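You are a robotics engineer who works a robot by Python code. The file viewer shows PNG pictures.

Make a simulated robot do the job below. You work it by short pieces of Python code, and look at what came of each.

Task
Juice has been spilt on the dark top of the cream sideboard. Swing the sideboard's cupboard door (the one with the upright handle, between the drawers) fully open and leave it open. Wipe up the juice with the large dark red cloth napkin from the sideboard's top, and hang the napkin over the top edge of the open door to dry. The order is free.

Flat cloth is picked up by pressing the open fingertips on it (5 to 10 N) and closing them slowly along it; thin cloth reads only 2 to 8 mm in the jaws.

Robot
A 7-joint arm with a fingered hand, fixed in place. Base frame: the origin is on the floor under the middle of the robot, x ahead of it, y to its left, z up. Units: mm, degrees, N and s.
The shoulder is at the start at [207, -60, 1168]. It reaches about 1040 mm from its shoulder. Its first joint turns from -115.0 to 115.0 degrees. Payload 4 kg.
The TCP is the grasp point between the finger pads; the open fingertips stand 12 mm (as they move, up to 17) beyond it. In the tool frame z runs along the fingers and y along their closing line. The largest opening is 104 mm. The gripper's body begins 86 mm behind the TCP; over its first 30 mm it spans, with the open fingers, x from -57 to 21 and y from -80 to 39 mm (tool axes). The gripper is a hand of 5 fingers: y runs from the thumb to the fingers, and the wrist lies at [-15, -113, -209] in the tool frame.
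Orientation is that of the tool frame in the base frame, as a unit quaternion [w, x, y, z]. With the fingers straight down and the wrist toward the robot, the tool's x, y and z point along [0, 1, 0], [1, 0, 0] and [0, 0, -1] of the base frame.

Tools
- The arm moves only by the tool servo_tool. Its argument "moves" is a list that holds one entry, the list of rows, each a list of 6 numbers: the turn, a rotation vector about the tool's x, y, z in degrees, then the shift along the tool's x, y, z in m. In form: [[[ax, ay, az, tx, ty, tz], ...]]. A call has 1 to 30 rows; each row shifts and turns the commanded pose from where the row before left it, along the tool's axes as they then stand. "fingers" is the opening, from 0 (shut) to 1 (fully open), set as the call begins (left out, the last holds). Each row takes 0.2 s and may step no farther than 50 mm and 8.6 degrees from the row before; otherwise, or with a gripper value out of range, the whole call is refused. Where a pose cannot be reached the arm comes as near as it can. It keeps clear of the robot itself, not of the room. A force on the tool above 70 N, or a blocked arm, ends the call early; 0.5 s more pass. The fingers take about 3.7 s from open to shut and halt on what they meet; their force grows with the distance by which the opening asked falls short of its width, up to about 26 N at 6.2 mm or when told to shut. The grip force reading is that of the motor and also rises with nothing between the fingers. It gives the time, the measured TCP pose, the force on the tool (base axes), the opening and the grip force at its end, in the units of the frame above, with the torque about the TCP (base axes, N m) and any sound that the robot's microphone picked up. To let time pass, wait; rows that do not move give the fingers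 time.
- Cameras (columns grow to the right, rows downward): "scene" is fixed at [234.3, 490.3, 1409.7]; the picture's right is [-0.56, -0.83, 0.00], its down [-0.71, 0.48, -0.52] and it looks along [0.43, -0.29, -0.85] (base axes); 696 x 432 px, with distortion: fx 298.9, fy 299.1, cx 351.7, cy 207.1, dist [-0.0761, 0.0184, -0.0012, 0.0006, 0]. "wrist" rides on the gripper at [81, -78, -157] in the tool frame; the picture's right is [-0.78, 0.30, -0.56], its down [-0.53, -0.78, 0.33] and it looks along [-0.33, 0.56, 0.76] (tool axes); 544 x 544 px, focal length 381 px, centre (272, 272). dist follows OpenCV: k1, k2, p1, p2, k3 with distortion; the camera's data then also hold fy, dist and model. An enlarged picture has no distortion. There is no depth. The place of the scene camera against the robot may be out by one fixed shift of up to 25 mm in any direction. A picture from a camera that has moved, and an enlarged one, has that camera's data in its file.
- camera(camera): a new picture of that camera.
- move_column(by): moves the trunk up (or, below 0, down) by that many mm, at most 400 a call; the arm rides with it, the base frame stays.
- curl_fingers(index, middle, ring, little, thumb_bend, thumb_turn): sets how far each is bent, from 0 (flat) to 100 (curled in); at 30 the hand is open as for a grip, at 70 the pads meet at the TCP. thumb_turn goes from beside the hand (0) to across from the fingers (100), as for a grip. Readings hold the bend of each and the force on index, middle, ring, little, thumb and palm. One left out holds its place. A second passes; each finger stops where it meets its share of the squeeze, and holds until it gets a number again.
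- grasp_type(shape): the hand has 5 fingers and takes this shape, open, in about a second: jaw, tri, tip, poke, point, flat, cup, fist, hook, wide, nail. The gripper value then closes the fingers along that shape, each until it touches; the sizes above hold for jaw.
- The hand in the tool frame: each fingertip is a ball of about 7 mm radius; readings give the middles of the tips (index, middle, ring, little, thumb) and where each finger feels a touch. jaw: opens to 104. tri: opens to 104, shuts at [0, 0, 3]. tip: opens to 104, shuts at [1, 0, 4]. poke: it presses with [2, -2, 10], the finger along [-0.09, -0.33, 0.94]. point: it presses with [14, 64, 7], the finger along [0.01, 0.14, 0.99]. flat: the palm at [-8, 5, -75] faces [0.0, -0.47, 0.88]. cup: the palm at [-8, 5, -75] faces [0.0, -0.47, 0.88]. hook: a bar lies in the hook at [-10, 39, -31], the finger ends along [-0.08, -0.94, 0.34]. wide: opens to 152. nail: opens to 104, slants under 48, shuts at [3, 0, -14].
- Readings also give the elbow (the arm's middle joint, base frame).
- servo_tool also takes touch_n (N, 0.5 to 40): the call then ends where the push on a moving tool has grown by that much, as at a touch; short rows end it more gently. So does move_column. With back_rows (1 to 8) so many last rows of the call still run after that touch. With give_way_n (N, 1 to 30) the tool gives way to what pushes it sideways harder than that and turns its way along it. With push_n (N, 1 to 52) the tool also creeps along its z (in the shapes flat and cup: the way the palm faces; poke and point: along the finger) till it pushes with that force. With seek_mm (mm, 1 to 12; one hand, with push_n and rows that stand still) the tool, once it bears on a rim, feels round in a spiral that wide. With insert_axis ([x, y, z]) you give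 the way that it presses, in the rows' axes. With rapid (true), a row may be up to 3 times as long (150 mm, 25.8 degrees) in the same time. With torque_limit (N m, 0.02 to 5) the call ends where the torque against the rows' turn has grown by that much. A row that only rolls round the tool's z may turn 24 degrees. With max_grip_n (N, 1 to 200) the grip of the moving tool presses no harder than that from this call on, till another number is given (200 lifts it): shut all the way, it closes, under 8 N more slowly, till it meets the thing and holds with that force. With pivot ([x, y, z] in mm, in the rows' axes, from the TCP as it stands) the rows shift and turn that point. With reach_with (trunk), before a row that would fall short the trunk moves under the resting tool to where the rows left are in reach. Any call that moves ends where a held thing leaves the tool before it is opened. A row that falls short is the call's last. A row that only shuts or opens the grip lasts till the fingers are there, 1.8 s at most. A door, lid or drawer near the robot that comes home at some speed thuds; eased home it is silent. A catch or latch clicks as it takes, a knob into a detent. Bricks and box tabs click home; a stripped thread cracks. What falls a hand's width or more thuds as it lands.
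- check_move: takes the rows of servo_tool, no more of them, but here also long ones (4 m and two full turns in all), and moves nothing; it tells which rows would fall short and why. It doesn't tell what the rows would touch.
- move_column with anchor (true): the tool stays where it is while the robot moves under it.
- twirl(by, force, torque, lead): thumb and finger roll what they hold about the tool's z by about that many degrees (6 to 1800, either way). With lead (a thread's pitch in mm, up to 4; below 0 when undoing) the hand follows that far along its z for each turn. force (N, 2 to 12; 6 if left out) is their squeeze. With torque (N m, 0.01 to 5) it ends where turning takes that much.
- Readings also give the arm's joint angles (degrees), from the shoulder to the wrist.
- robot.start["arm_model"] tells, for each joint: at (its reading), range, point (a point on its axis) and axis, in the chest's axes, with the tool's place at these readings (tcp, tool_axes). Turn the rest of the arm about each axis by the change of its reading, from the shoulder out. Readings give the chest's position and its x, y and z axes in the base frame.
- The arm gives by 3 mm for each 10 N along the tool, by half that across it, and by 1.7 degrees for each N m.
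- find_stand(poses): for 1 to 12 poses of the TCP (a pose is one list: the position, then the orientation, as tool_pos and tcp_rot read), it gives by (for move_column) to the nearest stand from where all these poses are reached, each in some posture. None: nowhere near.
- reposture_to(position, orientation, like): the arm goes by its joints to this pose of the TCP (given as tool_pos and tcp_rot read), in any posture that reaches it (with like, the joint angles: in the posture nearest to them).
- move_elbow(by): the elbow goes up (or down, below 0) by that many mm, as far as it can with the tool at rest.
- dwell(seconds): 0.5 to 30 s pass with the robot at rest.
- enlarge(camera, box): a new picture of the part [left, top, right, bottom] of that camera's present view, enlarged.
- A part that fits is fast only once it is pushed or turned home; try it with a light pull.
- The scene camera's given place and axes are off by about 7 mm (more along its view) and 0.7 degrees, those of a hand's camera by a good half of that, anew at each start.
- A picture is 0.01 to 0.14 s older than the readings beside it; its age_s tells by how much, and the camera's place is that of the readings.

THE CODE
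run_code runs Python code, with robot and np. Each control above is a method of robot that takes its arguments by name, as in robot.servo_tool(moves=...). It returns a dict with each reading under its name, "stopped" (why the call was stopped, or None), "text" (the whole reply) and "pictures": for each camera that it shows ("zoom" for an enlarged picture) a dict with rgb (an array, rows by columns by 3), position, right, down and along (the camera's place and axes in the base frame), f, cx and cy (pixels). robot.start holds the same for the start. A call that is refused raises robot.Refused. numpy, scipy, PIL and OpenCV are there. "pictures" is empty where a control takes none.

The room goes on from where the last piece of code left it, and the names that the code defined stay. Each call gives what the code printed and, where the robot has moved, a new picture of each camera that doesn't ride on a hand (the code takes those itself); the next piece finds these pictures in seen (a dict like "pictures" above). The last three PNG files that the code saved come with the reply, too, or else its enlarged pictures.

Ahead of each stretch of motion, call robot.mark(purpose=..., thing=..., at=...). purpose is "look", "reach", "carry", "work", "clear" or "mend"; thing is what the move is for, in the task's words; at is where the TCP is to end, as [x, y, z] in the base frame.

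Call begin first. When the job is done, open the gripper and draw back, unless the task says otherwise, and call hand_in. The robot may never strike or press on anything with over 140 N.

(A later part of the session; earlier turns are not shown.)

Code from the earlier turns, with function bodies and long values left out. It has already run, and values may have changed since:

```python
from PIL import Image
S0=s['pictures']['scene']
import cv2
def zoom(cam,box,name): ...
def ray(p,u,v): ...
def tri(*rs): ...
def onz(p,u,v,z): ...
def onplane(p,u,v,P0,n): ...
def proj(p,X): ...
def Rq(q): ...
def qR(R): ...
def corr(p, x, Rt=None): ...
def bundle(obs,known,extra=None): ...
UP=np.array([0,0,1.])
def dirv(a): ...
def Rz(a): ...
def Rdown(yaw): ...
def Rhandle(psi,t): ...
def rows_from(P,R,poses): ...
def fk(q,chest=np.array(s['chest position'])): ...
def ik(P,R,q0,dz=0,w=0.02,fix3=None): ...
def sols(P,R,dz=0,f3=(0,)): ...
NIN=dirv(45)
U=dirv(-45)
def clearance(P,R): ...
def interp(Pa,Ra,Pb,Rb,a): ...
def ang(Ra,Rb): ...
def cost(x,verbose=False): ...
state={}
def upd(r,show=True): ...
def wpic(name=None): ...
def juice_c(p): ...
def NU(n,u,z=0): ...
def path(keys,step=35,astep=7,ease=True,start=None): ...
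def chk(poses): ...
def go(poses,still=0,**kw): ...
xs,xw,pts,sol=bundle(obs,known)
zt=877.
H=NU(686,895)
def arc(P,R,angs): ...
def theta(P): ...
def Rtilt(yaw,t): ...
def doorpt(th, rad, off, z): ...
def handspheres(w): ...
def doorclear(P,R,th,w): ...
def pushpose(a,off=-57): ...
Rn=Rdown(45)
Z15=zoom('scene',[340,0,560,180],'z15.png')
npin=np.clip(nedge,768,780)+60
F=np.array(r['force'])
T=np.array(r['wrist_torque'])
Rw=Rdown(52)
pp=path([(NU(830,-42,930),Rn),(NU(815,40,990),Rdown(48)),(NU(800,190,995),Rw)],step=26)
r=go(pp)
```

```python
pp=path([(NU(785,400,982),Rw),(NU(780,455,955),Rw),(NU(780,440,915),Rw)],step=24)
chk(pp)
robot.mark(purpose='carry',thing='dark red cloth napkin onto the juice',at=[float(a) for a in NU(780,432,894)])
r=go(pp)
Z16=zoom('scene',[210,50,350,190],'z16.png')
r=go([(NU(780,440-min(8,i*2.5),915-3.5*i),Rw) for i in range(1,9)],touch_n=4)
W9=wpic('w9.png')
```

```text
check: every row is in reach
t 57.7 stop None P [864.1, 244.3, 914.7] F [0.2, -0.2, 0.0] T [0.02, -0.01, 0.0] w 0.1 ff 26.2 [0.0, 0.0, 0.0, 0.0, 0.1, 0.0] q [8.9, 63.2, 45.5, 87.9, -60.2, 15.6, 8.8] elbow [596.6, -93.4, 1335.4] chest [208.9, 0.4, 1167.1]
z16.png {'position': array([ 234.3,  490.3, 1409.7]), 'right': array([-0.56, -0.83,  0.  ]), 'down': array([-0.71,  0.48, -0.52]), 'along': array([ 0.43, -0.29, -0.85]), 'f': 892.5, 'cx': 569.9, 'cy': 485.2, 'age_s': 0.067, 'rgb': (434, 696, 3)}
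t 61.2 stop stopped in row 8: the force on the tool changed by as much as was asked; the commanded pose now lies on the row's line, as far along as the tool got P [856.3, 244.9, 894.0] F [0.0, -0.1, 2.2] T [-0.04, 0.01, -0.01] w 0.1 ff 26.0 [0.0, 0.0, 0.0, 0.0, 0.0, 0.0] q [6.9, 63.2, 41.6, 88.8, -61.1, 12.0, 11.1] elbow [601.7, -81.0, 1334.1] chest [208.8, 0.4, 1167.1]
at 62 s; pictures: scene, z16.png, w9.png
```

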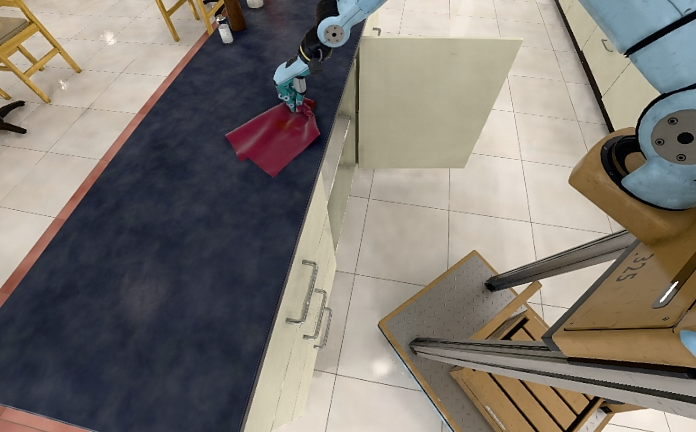

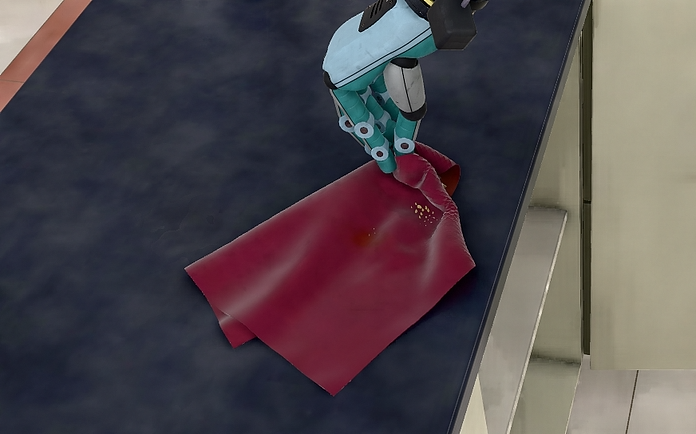

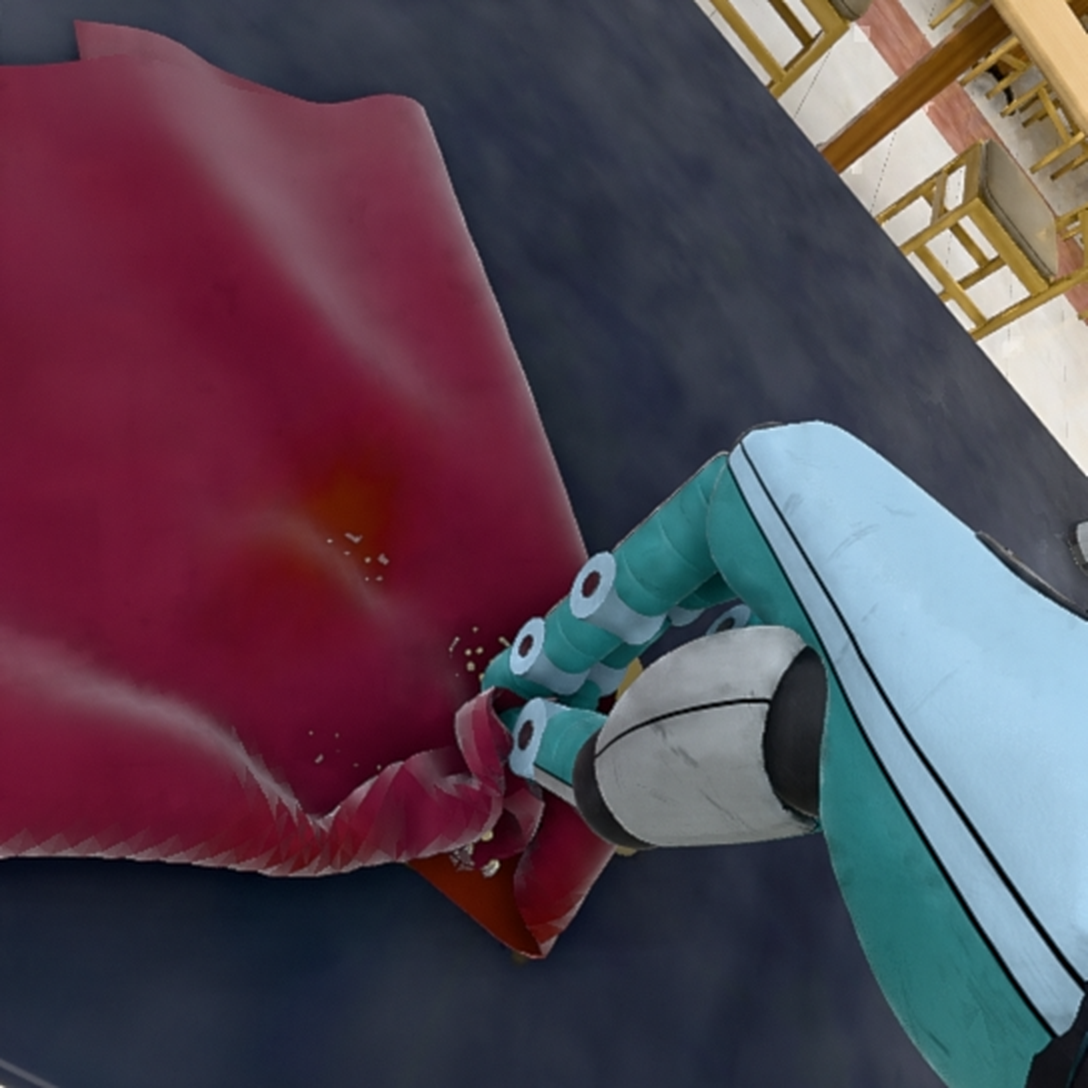

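```python
z=state['P'][2];n0=state['P']@NIN;u0=state['P']@U
pp=[(NU(n0-22*np.sin(2*np.pi*i/12),u0+5*i,z),Rw) for i in range(1,25)]
chk(pp+[(NU(780,u,z),Rw) for u in(600,650,680,710)])
robot.mark(purpose='work',thing='juice on the sideboard top',at=[float(a) for a in pp[-1][0]])
r=go(pp,push_n=4)
print(state['P']@NIN,state['P']@U)
Z16=zoom('scene',[230,50,360,170],'z16.png')
W9=wpic('w9.png')
```

```text
check: every row is in reach
t 71.4 stop None P [941.8, 161.6, 893.4] F [0.2, 1.4, 3.7] T [-0.03, -0.01, 0.03] w 0.1 ff 26.3 [0.0, 0.0, 0.0, 0.1, 0.0, 0.0] q [17.9, 75.4, 56.2, 73.3, -53.6, 27.2, -14.8] elbow [612.8, -157.0, 1253.5] chest [208.8, 0.6, 1169.0]
780.2216223612365 551.6847106817445
z16.png {'position': array([ 234.3,  490.3, 1409.7]), 'right': array([-0.56, -0.83,  0.  ]), 'down': array([-0.71,  0.48, -0.52]), 'along': array([ 0.43, -0.29, -0.85]), 'f': 1040.2, 'cx': 552.0, 'cy': 563.3, 'age_s': 0.048, 'rgb': (434, 696, 3)}
at 71 s; pictures: scene, z16.png, w9.png
```

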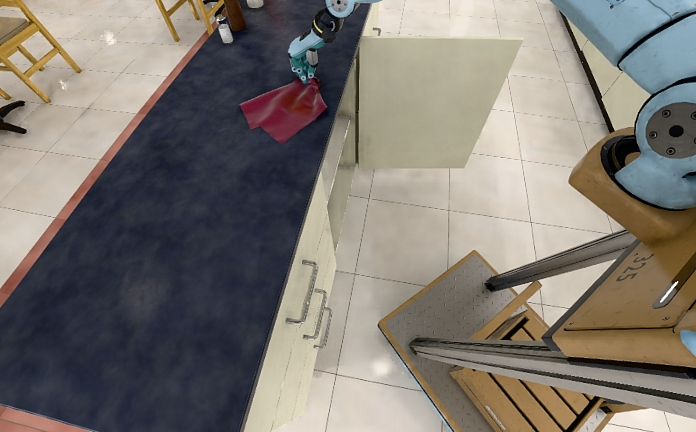

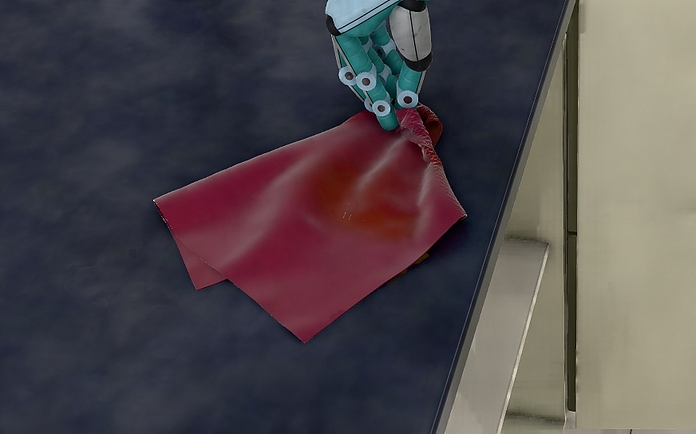

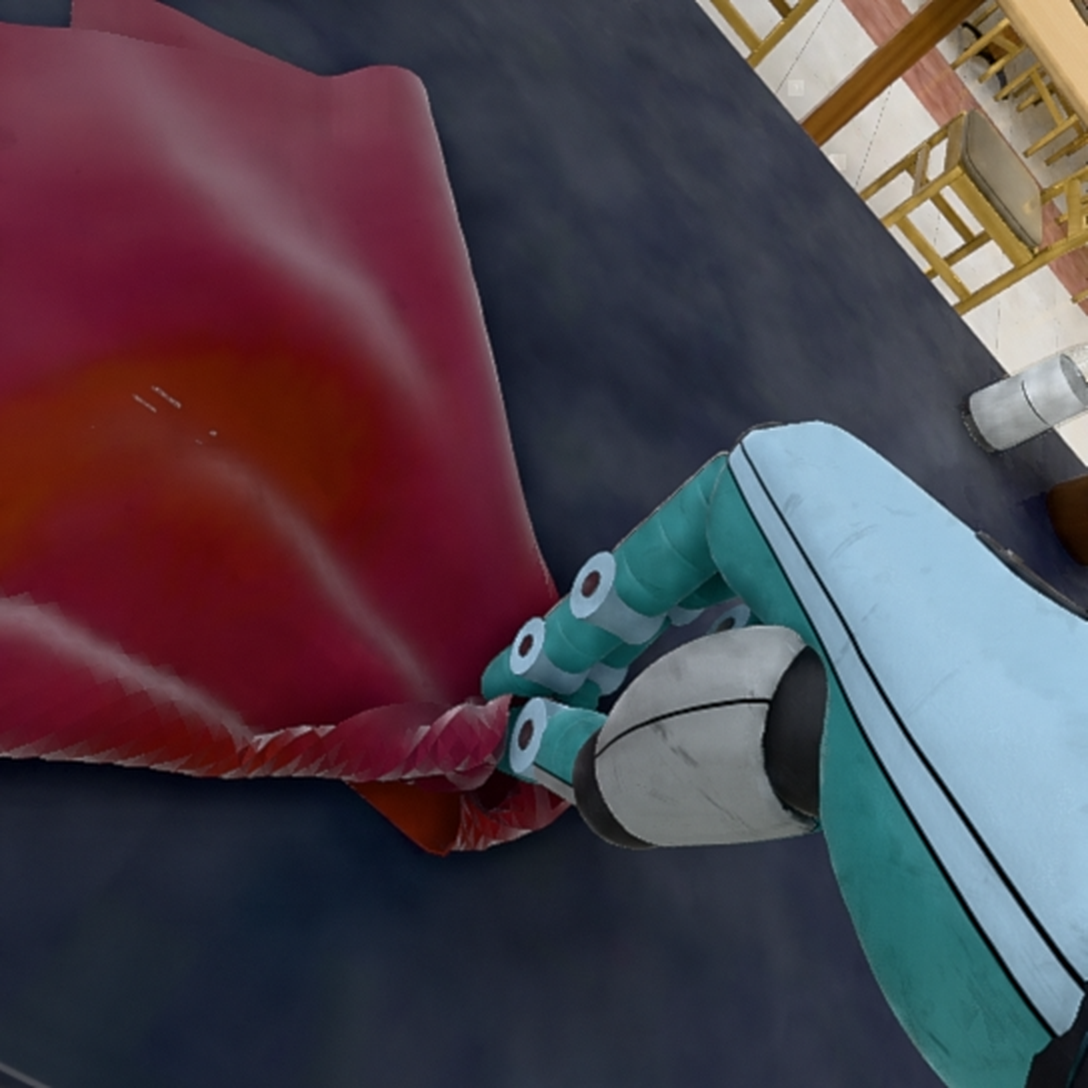

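```python
def nu(p,uv,z=None,Rt=None):
    q=corr(p,xs) if Rt is None else corr(p,xw,Rt)
    e=np.array([onz(q,u,v,z or zt+2) for u,v in uv]);return np.c_[e@NIN,e@U].round(0)
print(nu(Z16,[(154,201),(196,291),(305,343),(466,216),(440,118),(370,112),(425,256),(390,280),(370,205)]))
print(nu(W9,[(985/2,425/2)],Rt=W9['Rt']))
```

```text
[[940. 431.]
 [872. 343.]
 [778. 307.]
 [696. 454.]
 [744. 567.]
 [803. 566.]
 [716. 407.]
 [735. 378.]
 [772. 454.]]
[[1114.  741.]]
at 71 s; pictures: none, as the robot has not moved
```

```python
c=proj(corr(S0,xs),NU(725,400,zt));print(c)
Z17=zoom('scene',[int(c[0]-35),int(c[1]-25),int(c[0]+35),int(c[1]+25)],'z17.png')
```

```text
[311.66 121.26]
z17.png {'position': array([ 234.3,  490.3, 1409.7]), 'right': array([-0.56, -0.83,  0.  ]), 'down': array([-0.71,  0.48, -0.52]), 'along': array([ 0.43, -0.29, -0.85]), 'f': 2528.7, 'cx': 697.4, 'cy': 952.2, 'age_s': 0.048, 'rgb': (434, 696, 3)}
at 71 s; pictures: z17.png
```

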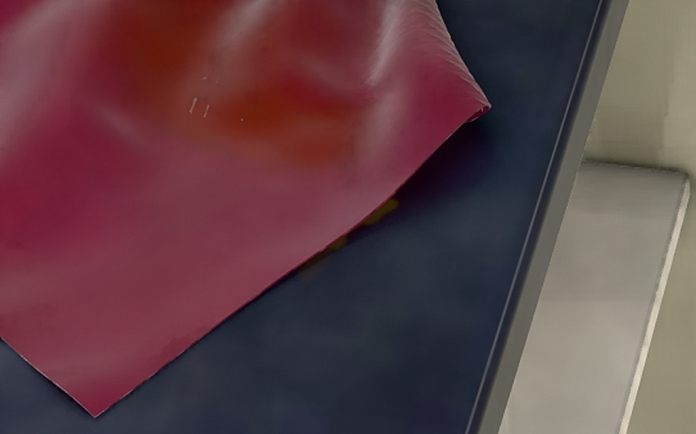

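```python
z=state['P'][2];n0=state['P']@NIN;u0=state['P']@U
pp=[(NU(n0-30*min(1,i/8),u0+(3*i if i<8 else 24+6.5*(i-8)),z),Rdown(52-22*i/26)) for i in range(1,27)]
chk(pp)
robot.mark(purpose='work',thing='juice on the sideboard top',at=[float(a) for a in pp[-1][0]])
r=go(pp,push_n=4)
print(state['P']@NIN,state['P']@U)
Z16=zoom('scene',[250,40,360,150],'z16.png')
W9=wpic('w9.png')
```

```text
check: every row is in reach
t 77.2 stop None P [1019.4, 39.0, 893.6] F [-0.2, 1.3, 2.7] T [-0.02, 0.02, -0.01] w 0.1 ff 26.3 [0.0, 0.0, 0.0, 0.0, 0.1, 0.0] q [18.7, 74.2, 46.4, 63.2, -50.0, 25.1, -3.0] elbow [611.3, -166.8, 1256.6] chest [208.8, 0.5, 1169.0]
748.4018172078419 693.2474882752912
z16.png {'position': array([ 234.3,  490.3, 1409.7]), 'right': array([-0.56, -0.83,  0.  ]), 'down': array([-0.71,  0.48, -0.52]), 'along': array([ 0.43, -0.29, -0.85]), 'f': 1130.1, 'cx': 530.3, 'cy': 650.2, 'age_s': 0.093, 'rgb': (434, 696, 3)}
at 79 s; pictures: scene, z16.png, w9.png
```

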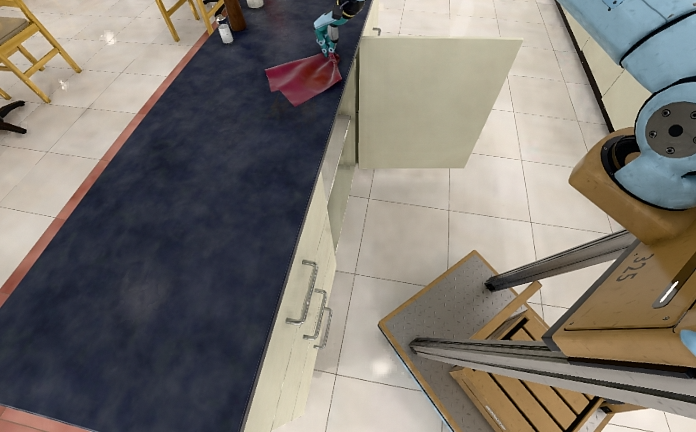

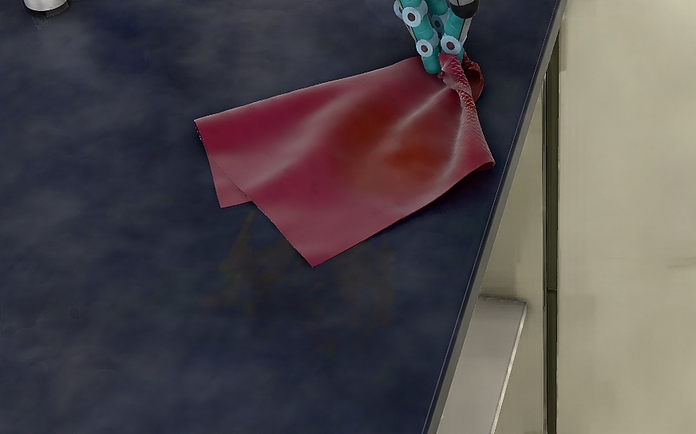

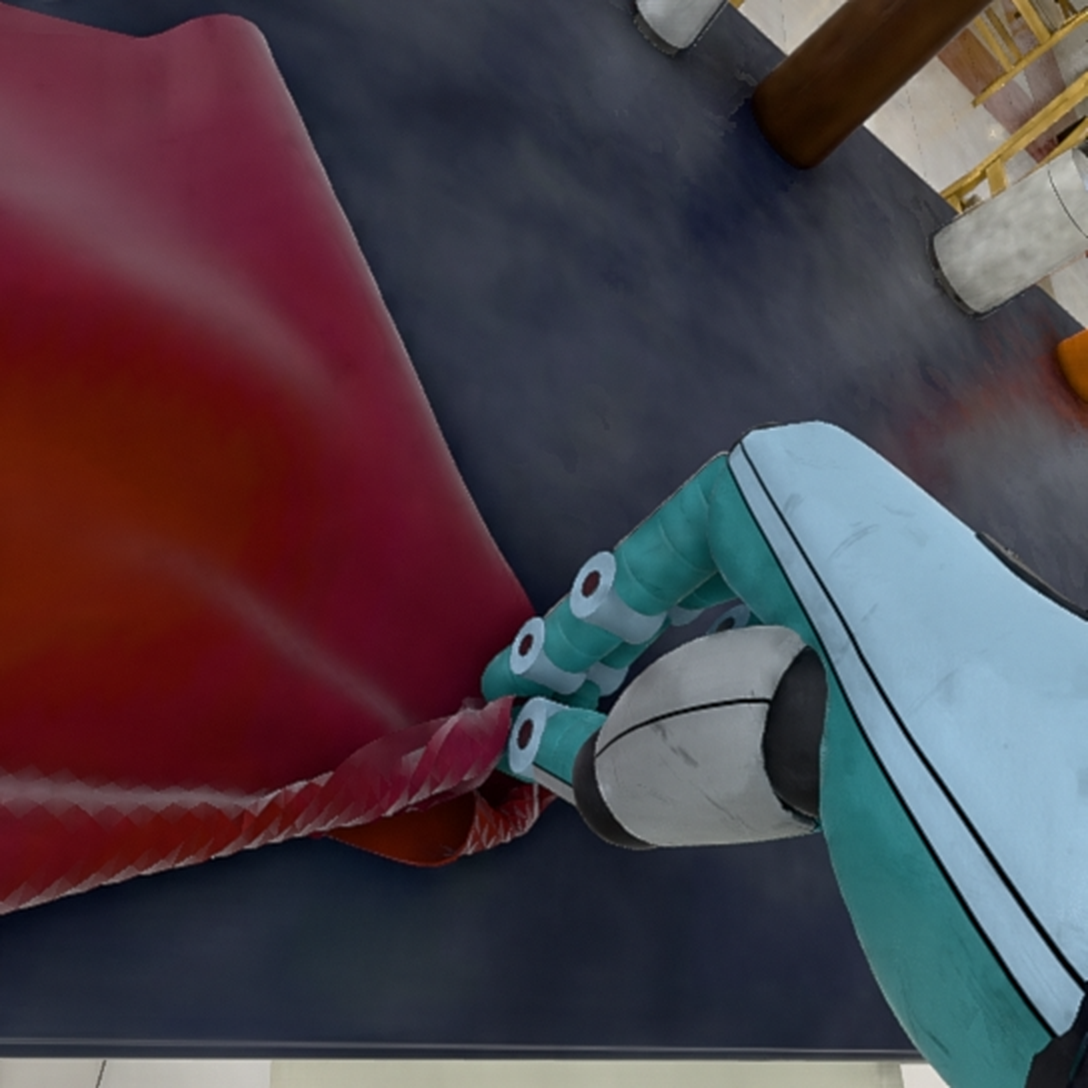

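```python
def topmap(p,name,Rt=None,nr=(650,950),ur=(280,720),sc=2):
    q=corr(p,xs) if Rt is None else corr(p,xw,Rt)
    nn,uu=np.meshgrid(np.arange(nr[1],nr[0],-1/sc),np.arange(ur[1],ur[0],-1/sc))
    X=nn[...,None]*NIN+uu[...,None]*U+(zt+1)*UP-q['position']
    d=X@q['along'];mx=q['cx']+q['f']*(X@q['right'])/d;my=q['cy']+q['f']*(X@q['down'])/d
    im=cv2.remap(p['rgb'],mx.astype(np.float32),my.astype(np.float32),cv2.INTER_LINEAR)
    a=cv2.GaussianBlur(im.astype(np.float32),(0,0),2)
    y=(a[...,0]+a[...,1])/2-a[...,2]
    g=cv2.applyColorMap(np.clip((y+22)*8,0,255).astype(np.uint8),cv2.COLORMAP_VIRIDIS)[...,::-1].copy()
    im=np.clip(im.astype(int)*2,0,255).astype(np.uint8)
    for n in range(nr[0],nr[1],50):
        x=int((nr[1]-n)*sc);cv2.line(g,(x,0),(x,12),(255,255,255));cv2.putText(g,str(n),(x-18,26),0,.45,(255,255,255))
    for u in range((ur[0]//50+1)*50,ur[1],50):
        x=int((ur[1]-u)*sc);cv2.line(g,(0,x),(12,x),(255,255,255));cv2.putText(g,str(u),(14,x+4),0,.45,(255,255,255))
    Image.fromarray(np.hstack([im,g])).save(name);return y
Z18=zoom('scene',[255,70,345,140],'z18.png')
y1=topmap(Z18,'m1.png')
```

```text
z18.png {'position': array([ 234.3,  490.3, 1409.7]), 'right': array([-0.56, -0.83,  0.  ]), 'down': array([-0.71,  0.48, -0.52]), 'along': array([ 0.43, -0.29, -0.85]), 'f': 1782.7, 'cx': 663.3, 'cy': 835.2, 'age_s': 0.057, 'rgb': (434, 696, 3)}
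at 82 s; pictures: z18.png, m1.png
```

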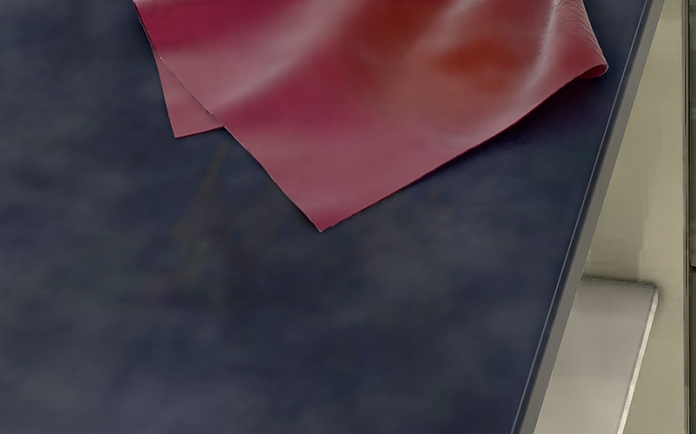

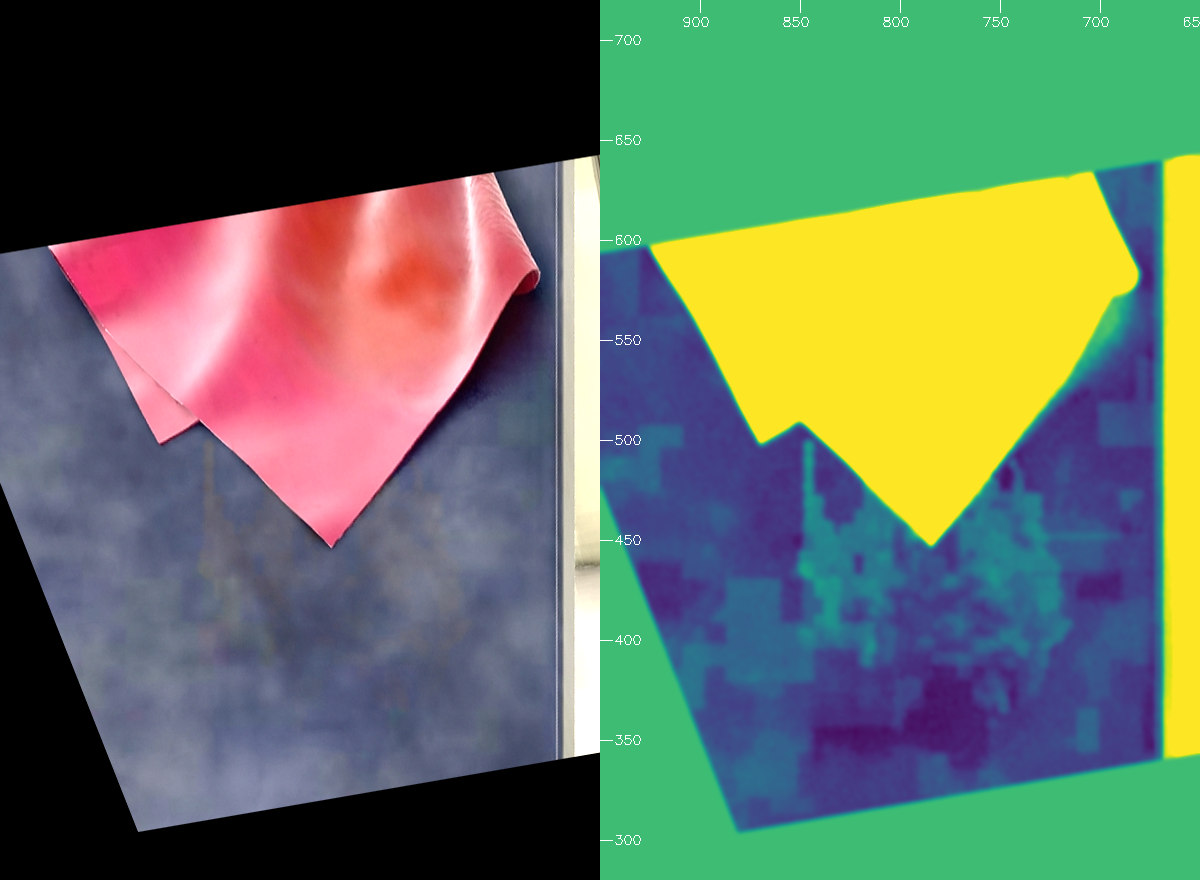

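```python
Rw=Rdown(42)
pp=path([(NU(755,670,925),Rdown(32)),(NU(785,590,945),Rdown(37)),(NU(805,530,920),Rw),(NU(807,522,899),Rw)],step=22)
chk(pp)
robot.mark(purpose='work',thing='juice film on the sideboard top',at=[float(a) for a in pp[-1][0]])
r=go(pp)
print(state['P']@NIN,state['P']@U)
Z16=zoom('scene',[250,40,360,150],'z16.png')
W9=wpic('w9.png')
```

```text
check: every row is in reach
t 89.0 stop None P [940.4, 199.8, 897.9] F [0.6, 0.1, 0.5] T [0.0, 0.02, -0.02] w 0.1 ff 26.5 [0.0, 0.1, 0.1, 0.1, 0.0, 0.0] q [7.7, 67.5, 41.3, 75.7, -52.6, 17.6, 5.5] elbow [608.5, -87.8, 1302.6] chest [209.2, -1.3, 1168.4]
806.2431519089015 523.683282146757
z16.png {'position': array([ 234.3,  490.3, 1409.7]), 'right': array([-0.56, -0.83,  0.  ]), 'down': array([-0.71,  0.48, -0.52]), 'along': array([ 0.43, -0.29, -0.85]), 'f': 1130.1, 'cx': 530.3, 'cy': 650.2, 'age_s': 0.107, 'rgb': (434, 696, 3)}
at 91 s; pictures: scene, z16.png, w9.png
```

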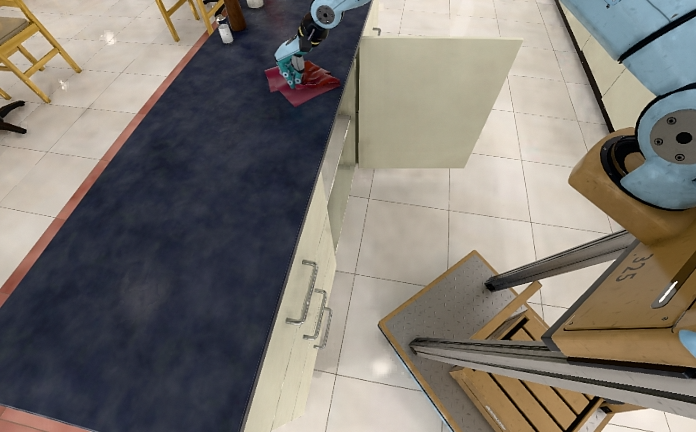

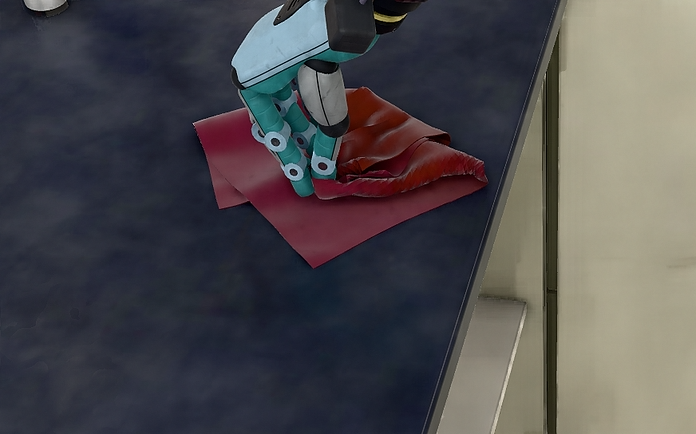

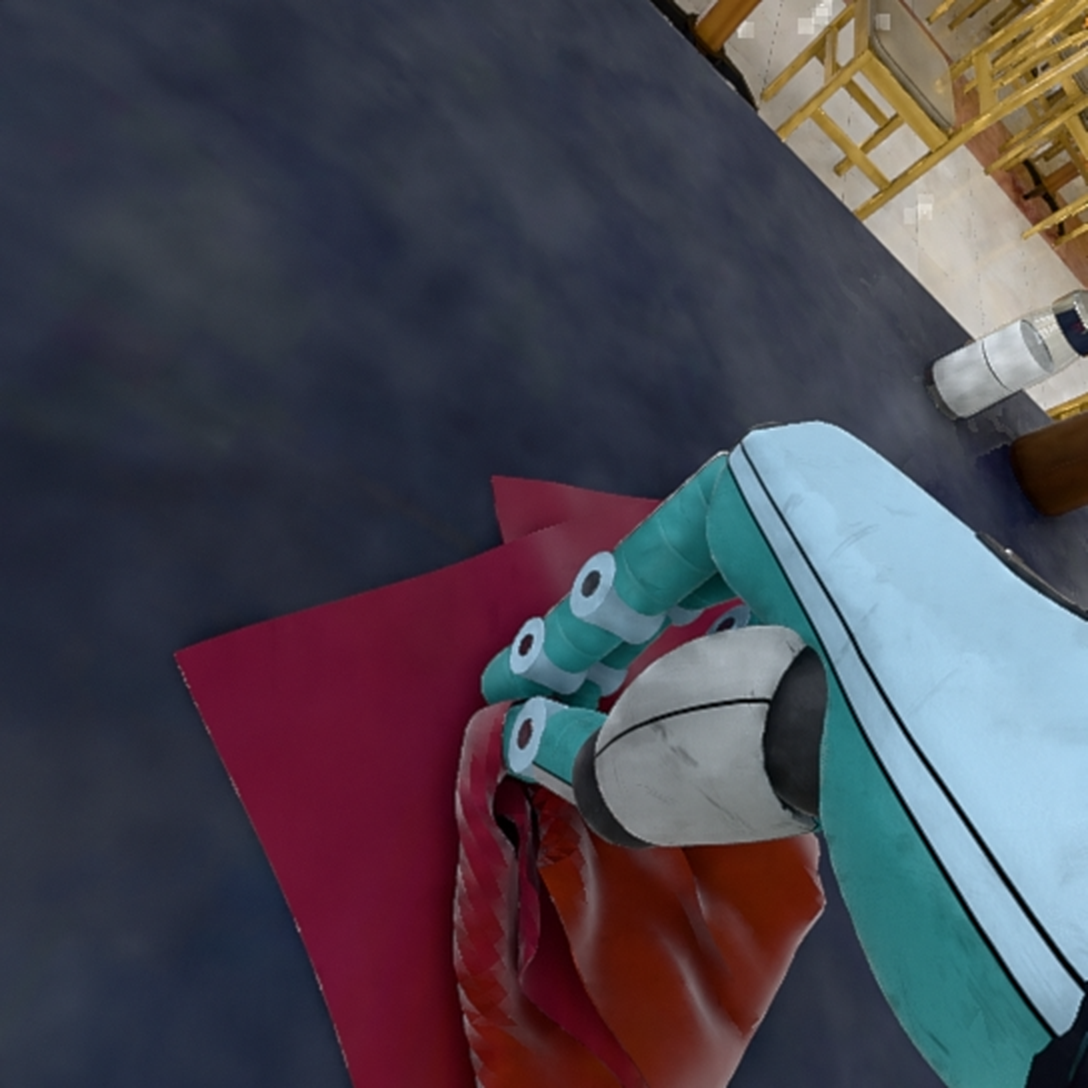

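```python
robot.mark(purpose='work',thing='juice film on the sideboard top',at=[float(a) for a in NU(790,355,895)])
ph0=np.arcsin((806-790)/55)
ph=np.linspace(ph0,6*np.pi,52)[1:]
NN=790+55*np.sin(ph);UU=np.linspace(523,355,52)[1:]
k=int(np.argmin(np.abs(ph-2.5*np.pi)))+1
z=state['P'][2]-2.5
pp=[(NU(806,523.5,z),Rw)]*2+[(NU(n,u,z),Rw) for n,u in zip(NN[:k],UU[:k])]
r=go(pp,push_n=6)
Z16=zoom('scene',[240,50,360,170],'z16.png')
if r['stopped'] is None:
    z=state['P'][2]
    r=go([(NU(n,u,z),Rw) for n,u in zip(NN[k:],UU[k:])][:30],push_n=6)
print(state['P']@NIN,state['P']@U)
Z17=zoom('scene',[240,50,360,170],'z17.png')
W9=wpic('w9.png')
```

```text
t 96.5 stop None P [917.9, 276.2, 893.8] F [-0.2, -0.7, 5.0] T [-0.03, 0.0, -0.01] w 0.1 ff 25.7 [0.0, 0.0, 0.0, 0.0, 0.0, 0.0] q [-3.3, 65.4, 32.9, 74.7, -49.2, 14.4, 12.2] elbow [605.0, -15.6, 1315.0] chest [208.9, -1.2, 1168.5]
z16.png {'position': array([ 234.3,  490.3, 1409.7]), 'right': array([-0.56, -0.83,  0.  ]), 'down': array([-0.71,  0.48, -0.52]), 'along': array([ 0.43, -0.29, -0.85]), 'f': 1043.3, 'cx': 534.2, 'cy': 563.7, 'age_s': 0.11, 'rgb': (434, 696, 3)}
t 104.3 stop None P [807.8, 309.4, 892.9] F [-0.4, -1.8, 5.0] T [-0.04, 0.03, 0.03] w 0.1 ff 25.9 [0.0, 0.0, 0.0, 0.0, 0.1, 0.1] q [-20.8, 52.7, 10.5, 94.9, -39.0, -3.4, 22.2] elbow [539.4, 74.4, 1393.6] chest [208.8, -1.0, 1168.5]
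789.9796959416109 352.4220197433753
z17.png {'position': array([ 234.3,  490.3, 1409.7]), 'right': array([-0.56, -0.83,  0.  ]), 'down': array([-0.71,  0.48, -0.52]), 'along': array([ 0.43, -0.29, -0.85]), 'f': 1043.3, 'cx': 534.2, 'cy': 563.7, 'age_s': 0.048, 'rgb': (434, 696, 3)}
at 106 s; pictures: scene, z16.png, z17.png, w9.png
```

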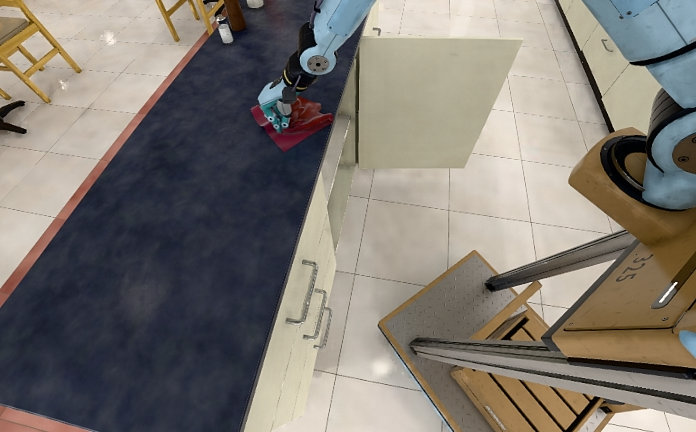

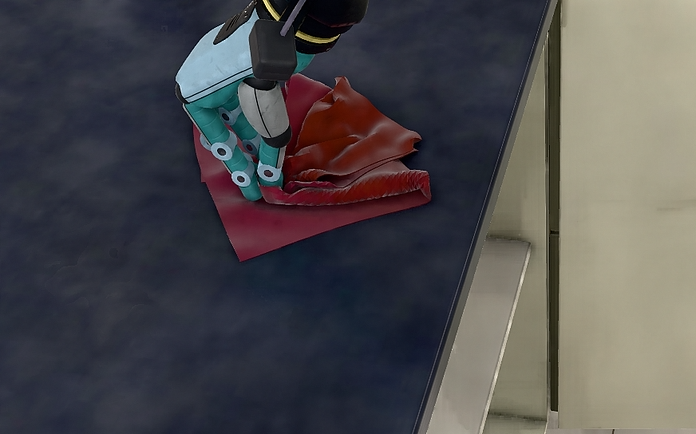

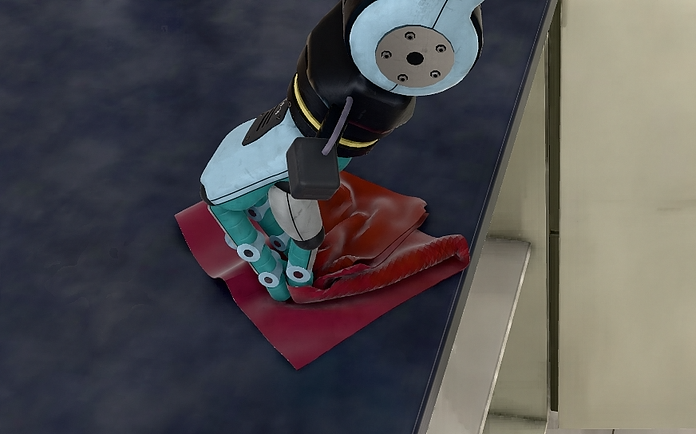

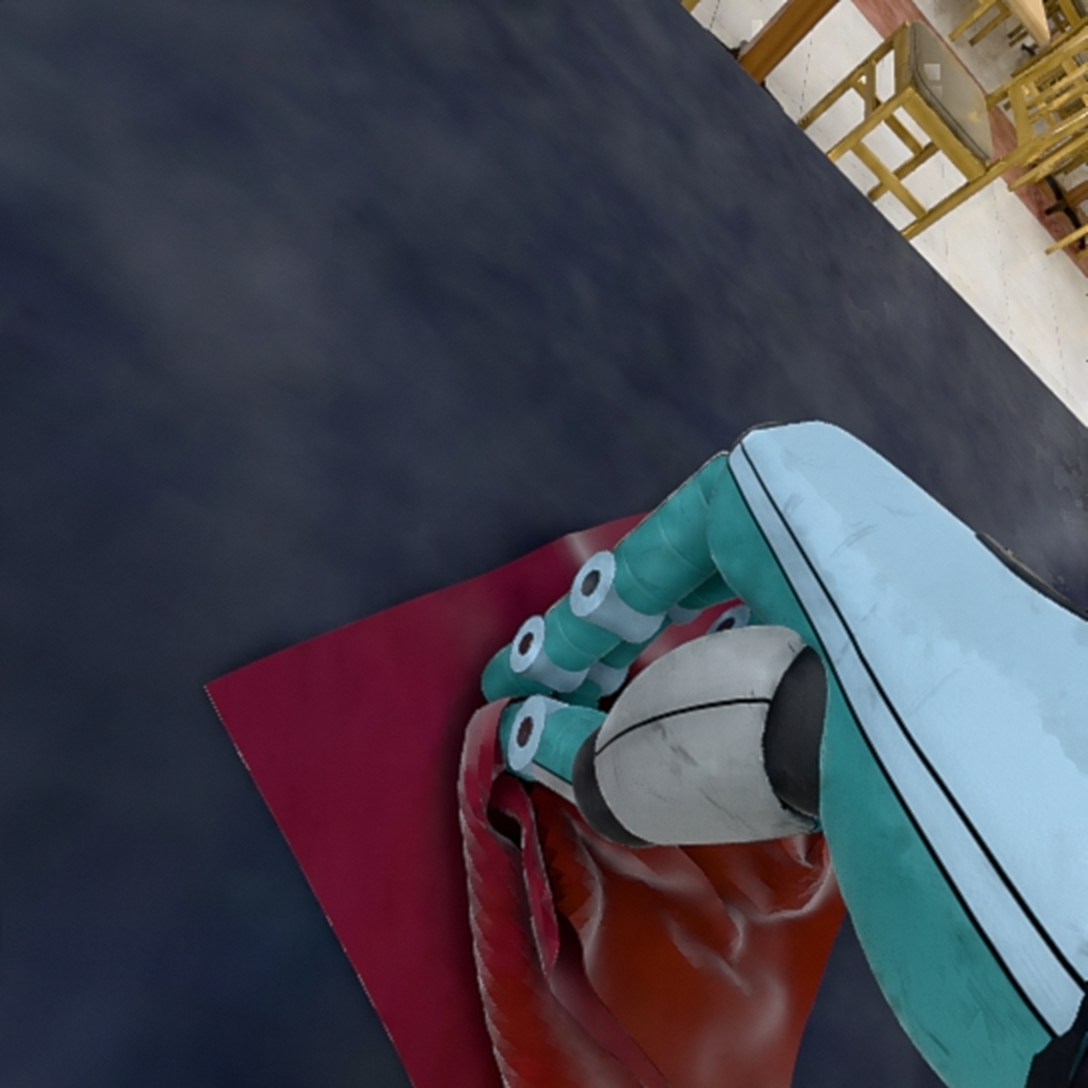

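```python
pp=path([(NU(788,372,970),Rdown(42)),(NU(775,410,1120),Rdown(36)),(NU(720,490,1175),Rdown(22)),(NU(560,640,1165),Rdown(-5))],step=27)
print(len(pp));chk(pp)
robot.mark(purpose='carry',thing='dark red cloth napkin',at=[float(a) for a in doorpt(100,390,55,1150)])
r=go(pp)
Z18=zoom('scene',[235,40,365,170],'z18.png')
y2=topmap(Z18,'m2.png',ur=(240,740))
Z19=zoom('scene',[320,0,460,110],'z19.png')
W10=wpic('w10.png')
```

```text
22
check: every row is in reach
t 115.0 stop None P [850.3, -58.1, 1162.7] F [2.9, -6.3, 1.1] T [0.06, 0.05, -0.04] w 0.1 ff 27.0 [0.0, 0.1, 0.1, 0.0, 0.0, 0.0] q [16.4, 22.5, 20.5, 102.5, -30.8, 21.5, 30.3] elbow [402.6, -102.1, 1548.0] chest [208.8, -1.5, 1168.6]
z18.png {'position': array([ 234.3,  490.3, 1409.7]), 'right': array([-0.56, -0.83,  0.  ]), 'down': array([-0.71,  0.48, -0.52]), 'along': array([ 0.43, -0.29, -0.85]), 'f': 959.7, 'cx': 519.8, 'cy': 553.3, 'age_s': 0.104, 'rgb': (434, 696, 3)}
z19.png {'position': array([ 234.3,  490.3, 1409.7]), 'right': array([-0.56, -0.83,  0.  ]), 'down': array([-0.71,  0.48, -0.52]), 'along': array([ 0.43, -0.29, -0.85]), 'f': 1103.9, 'cx': 200.4, 'cy': 795.4, 'age_s': 0.082, 'rgb': (434, 696, 3)}
at 118 s; pictures: scene, m2.png, z19.png, w10.png
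```

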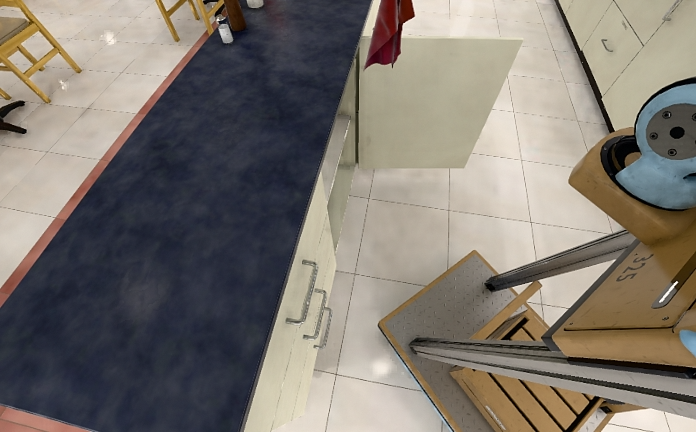

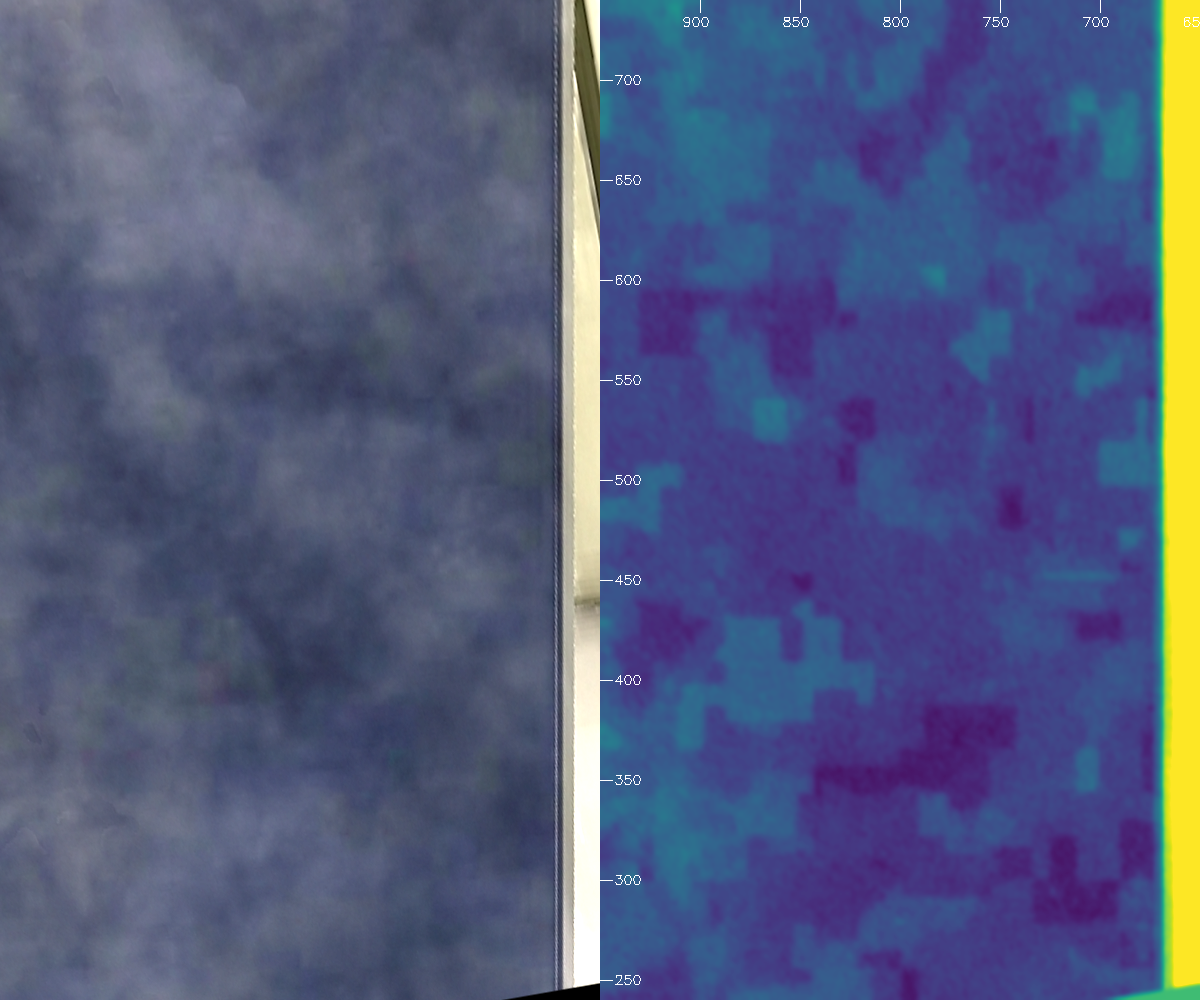

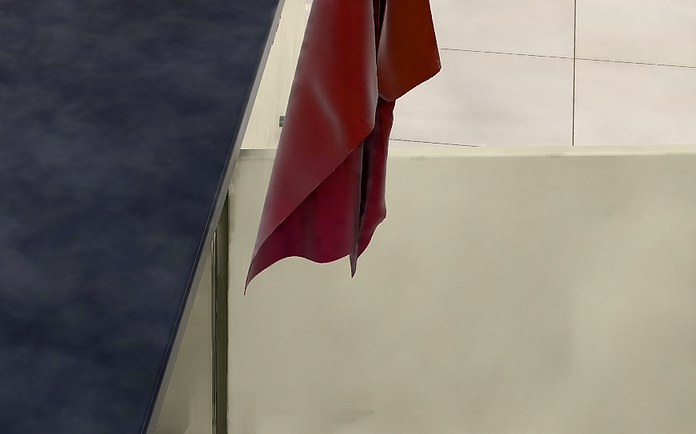

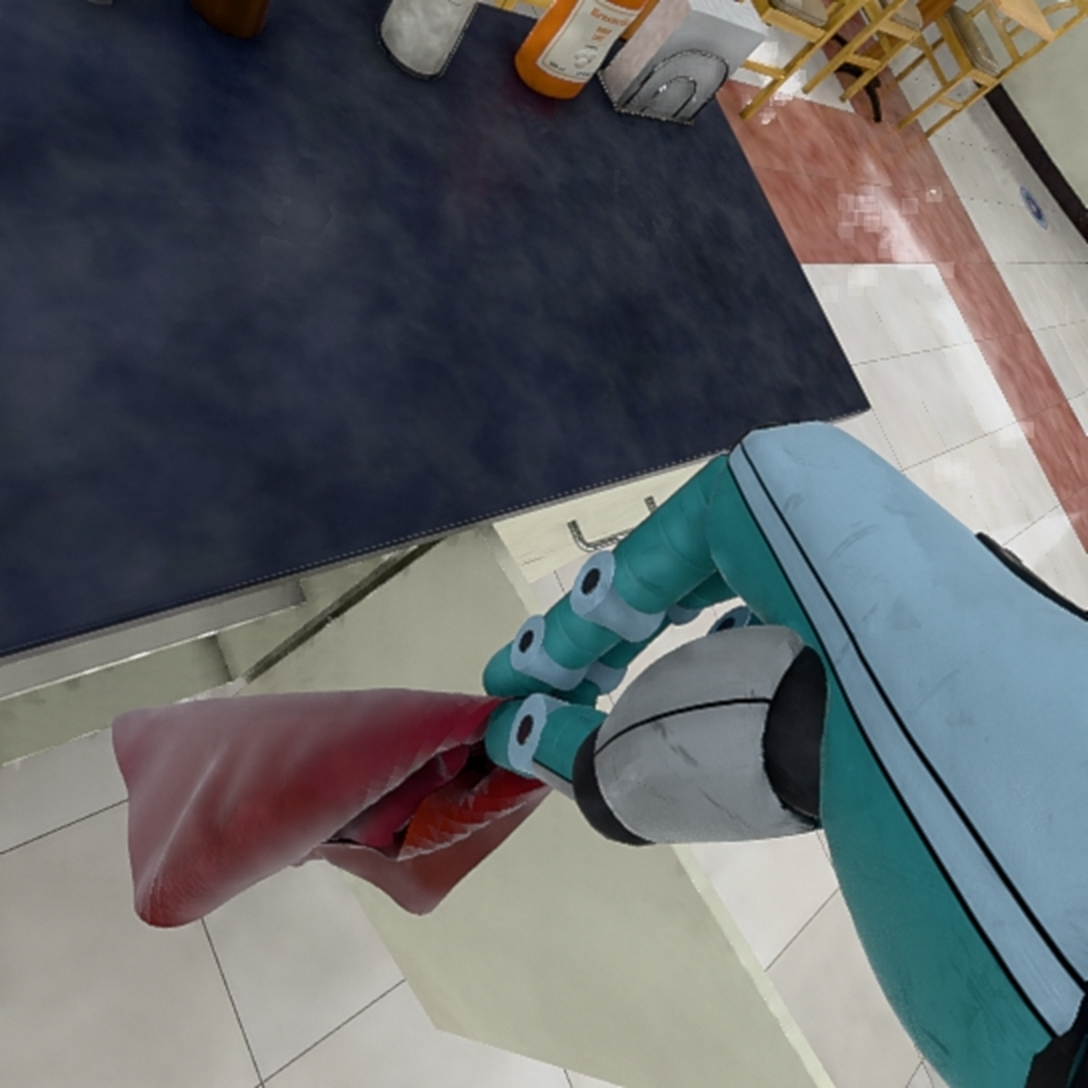

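```python
Zc=corr(Z19,xs);Pc=state['P'];Rc=state['R']
for uv in[(245,293),(353,277),(300,258),(386,215),(441,68),(375,128),(392,100)]:
    print(uv,[ (Rc.T@(onplane(Zc,*uv,Pc+o*Rc[:,1],Rc[:,1])-Pc)).round(0) for o in(-40,0,30)])
print(tri(ray(Zc,441,68),ray(corr(W10,xw,W10['Rt']),422/2,912/2)))
Zd=corr(Z15,xs)
for uv in[(516,97),(514,102),(290,98),(290,103)]:
    X=onz(Zd,*uv,850)-H;print('door top',X@dirv(235),X@dirv(325))
Wd=corr(W10,xw,W10['Rt'])
for uv in[(676,850),(692,848),(822,1085),(840,1085)]:
    X=onz(Wd,uv[0]/2,uv[1]/2,850)-H;print('door top w',X@dirv(235),X@dirv(325))
Rd=Rdown(-35)
pp=path([(doorpt(100,350,-90,1158),Rdown(-25)),(doorpt(100,385,40,1150),Rd),(doorpt(100,385,55,1095),Rd)],step=25)
chk(pp+[(doorpt(100,385,40,1025),Rd),(doorpt(100,385,-80,990),Rtilt(-35,10)),(doorpt(100,385,-160,860),Rtilt(-35,20)),(doorpt(100,385,-120,760),Rtilt(-35,25)),(doorpt(100,385,-60,725),Rtilt(-35,30))])
print(len(pp))
```

```text
(245, 293) [array([103., -40., 230.]), array([ 78.,   0., 261.]), array([ 60.,  30., 285.])]
(353, 277) [array([  8., -40., 249.]), array([-23.,  -0., 282.]), array([-46.,  30., 307.])]
(300, 258) [array([ 57., -40., 218.]), array([ 30.,  -0., 249.]), array([  9.,  30., 272.])]
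(386, 215) [array([-16., -40., 208.]), array([-48.,   0., 239.]), array([-72.,  30., 262.])]
(441, 68) [array([-45., -40., 117.]), array([-79.,  -0., 142.]), array([-105.,   30.,  160.])]
(375, 128) [array([  4., -40., 142.]), array([-27.,   0., 169.]), array([-51.,  30., 188.])]
(392, 100) [array([ -8., -40., 128.]), array([-39.,  -0., 153.]), array([-63.,  30., 172.])]
(array([ 809.87, -101.84, 1043.43]), [0.9, 0.9])
door top 591.4809589429516 -12.941421516042329
door top 584.3125281820286 -26.758152273307303
door top 248.53130243312316 -10.318777100141817
door top 246.73332221446097 -24.290052520891738
door top w 307.0883283635466 -17.307632918846924
door top w 316.5881958478214 -2.653458634767859
door top w 525.3335767707048 -14.979025003449797
door top w 541.0236717977411 0.472161611186624
check: every row is in reach
22
at 122 s; pictures: scene
```

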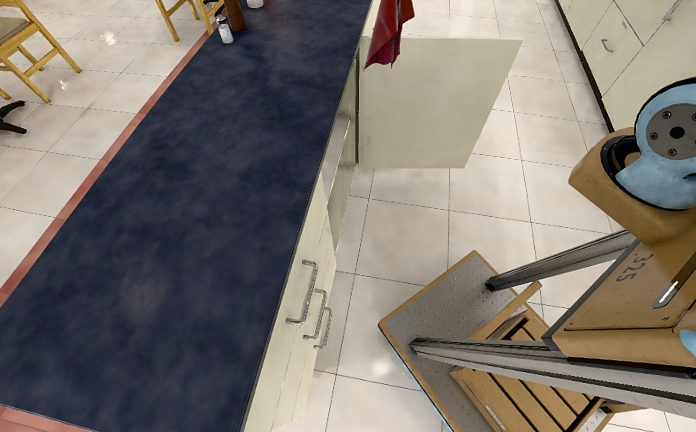

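```python
RAD=375
pp=path([(doorpt(100,345,-90,1158),Rdown(-25)),(doorpt(100,RAD,45,1150),Rd),(doorpt(100,RAD,62,1090),Rd),(doorpt(100,RAD,58,975),Rd)],step=25)
print(len(pp));chk(pp)
robot.mark(purpose='carry',thing='dark red cloth napkin over the top edge of the open door',at=[float(a) for a in doorpt(100,RAD,-60,768)])
r=go(pp)
X=state['P']-H;print(X@dirv(235),X@dirv(325),X[2])
Z19=zoom('scene',[390,0,520,90],'z19.png')
W10=wpic('w10.png')
```

```text
27
check: every row is in reach
t 132.4 stop None P [949.0, -486.3, 971.5] F [2.8, 0.5, -1.6] T [0.01, 0.05, 0.04] w 0.1 ff 26.0 [0.0, 0.0, 0.1, 0.0, 0.0, 0.0] q [35.4, 62.6, 11.5, 56.9, -26.3, 25.8, 21.7] elbow [531.5, -281.7, 1330.0] chest [209.2, -1.3, 1168.4]
374.192600595066 55.77992220232661 971.5
z19.png {'position': array([ 234.3,  490.3, 1409.7]), 'right': array([-0.56, -0.83,  0.  ]), 'down': array([-0.71,  0.48, -0.52]), 'along': array([ 0.43, -0.29, -0.85]), 'f': 1307.2, 'cx': -123.9, 'cy': 951.5, 'age_s': 0.091, 'rgb': (434, 696, 3)}
at 134 s; pictures: scene, z19.png, w10.png
```

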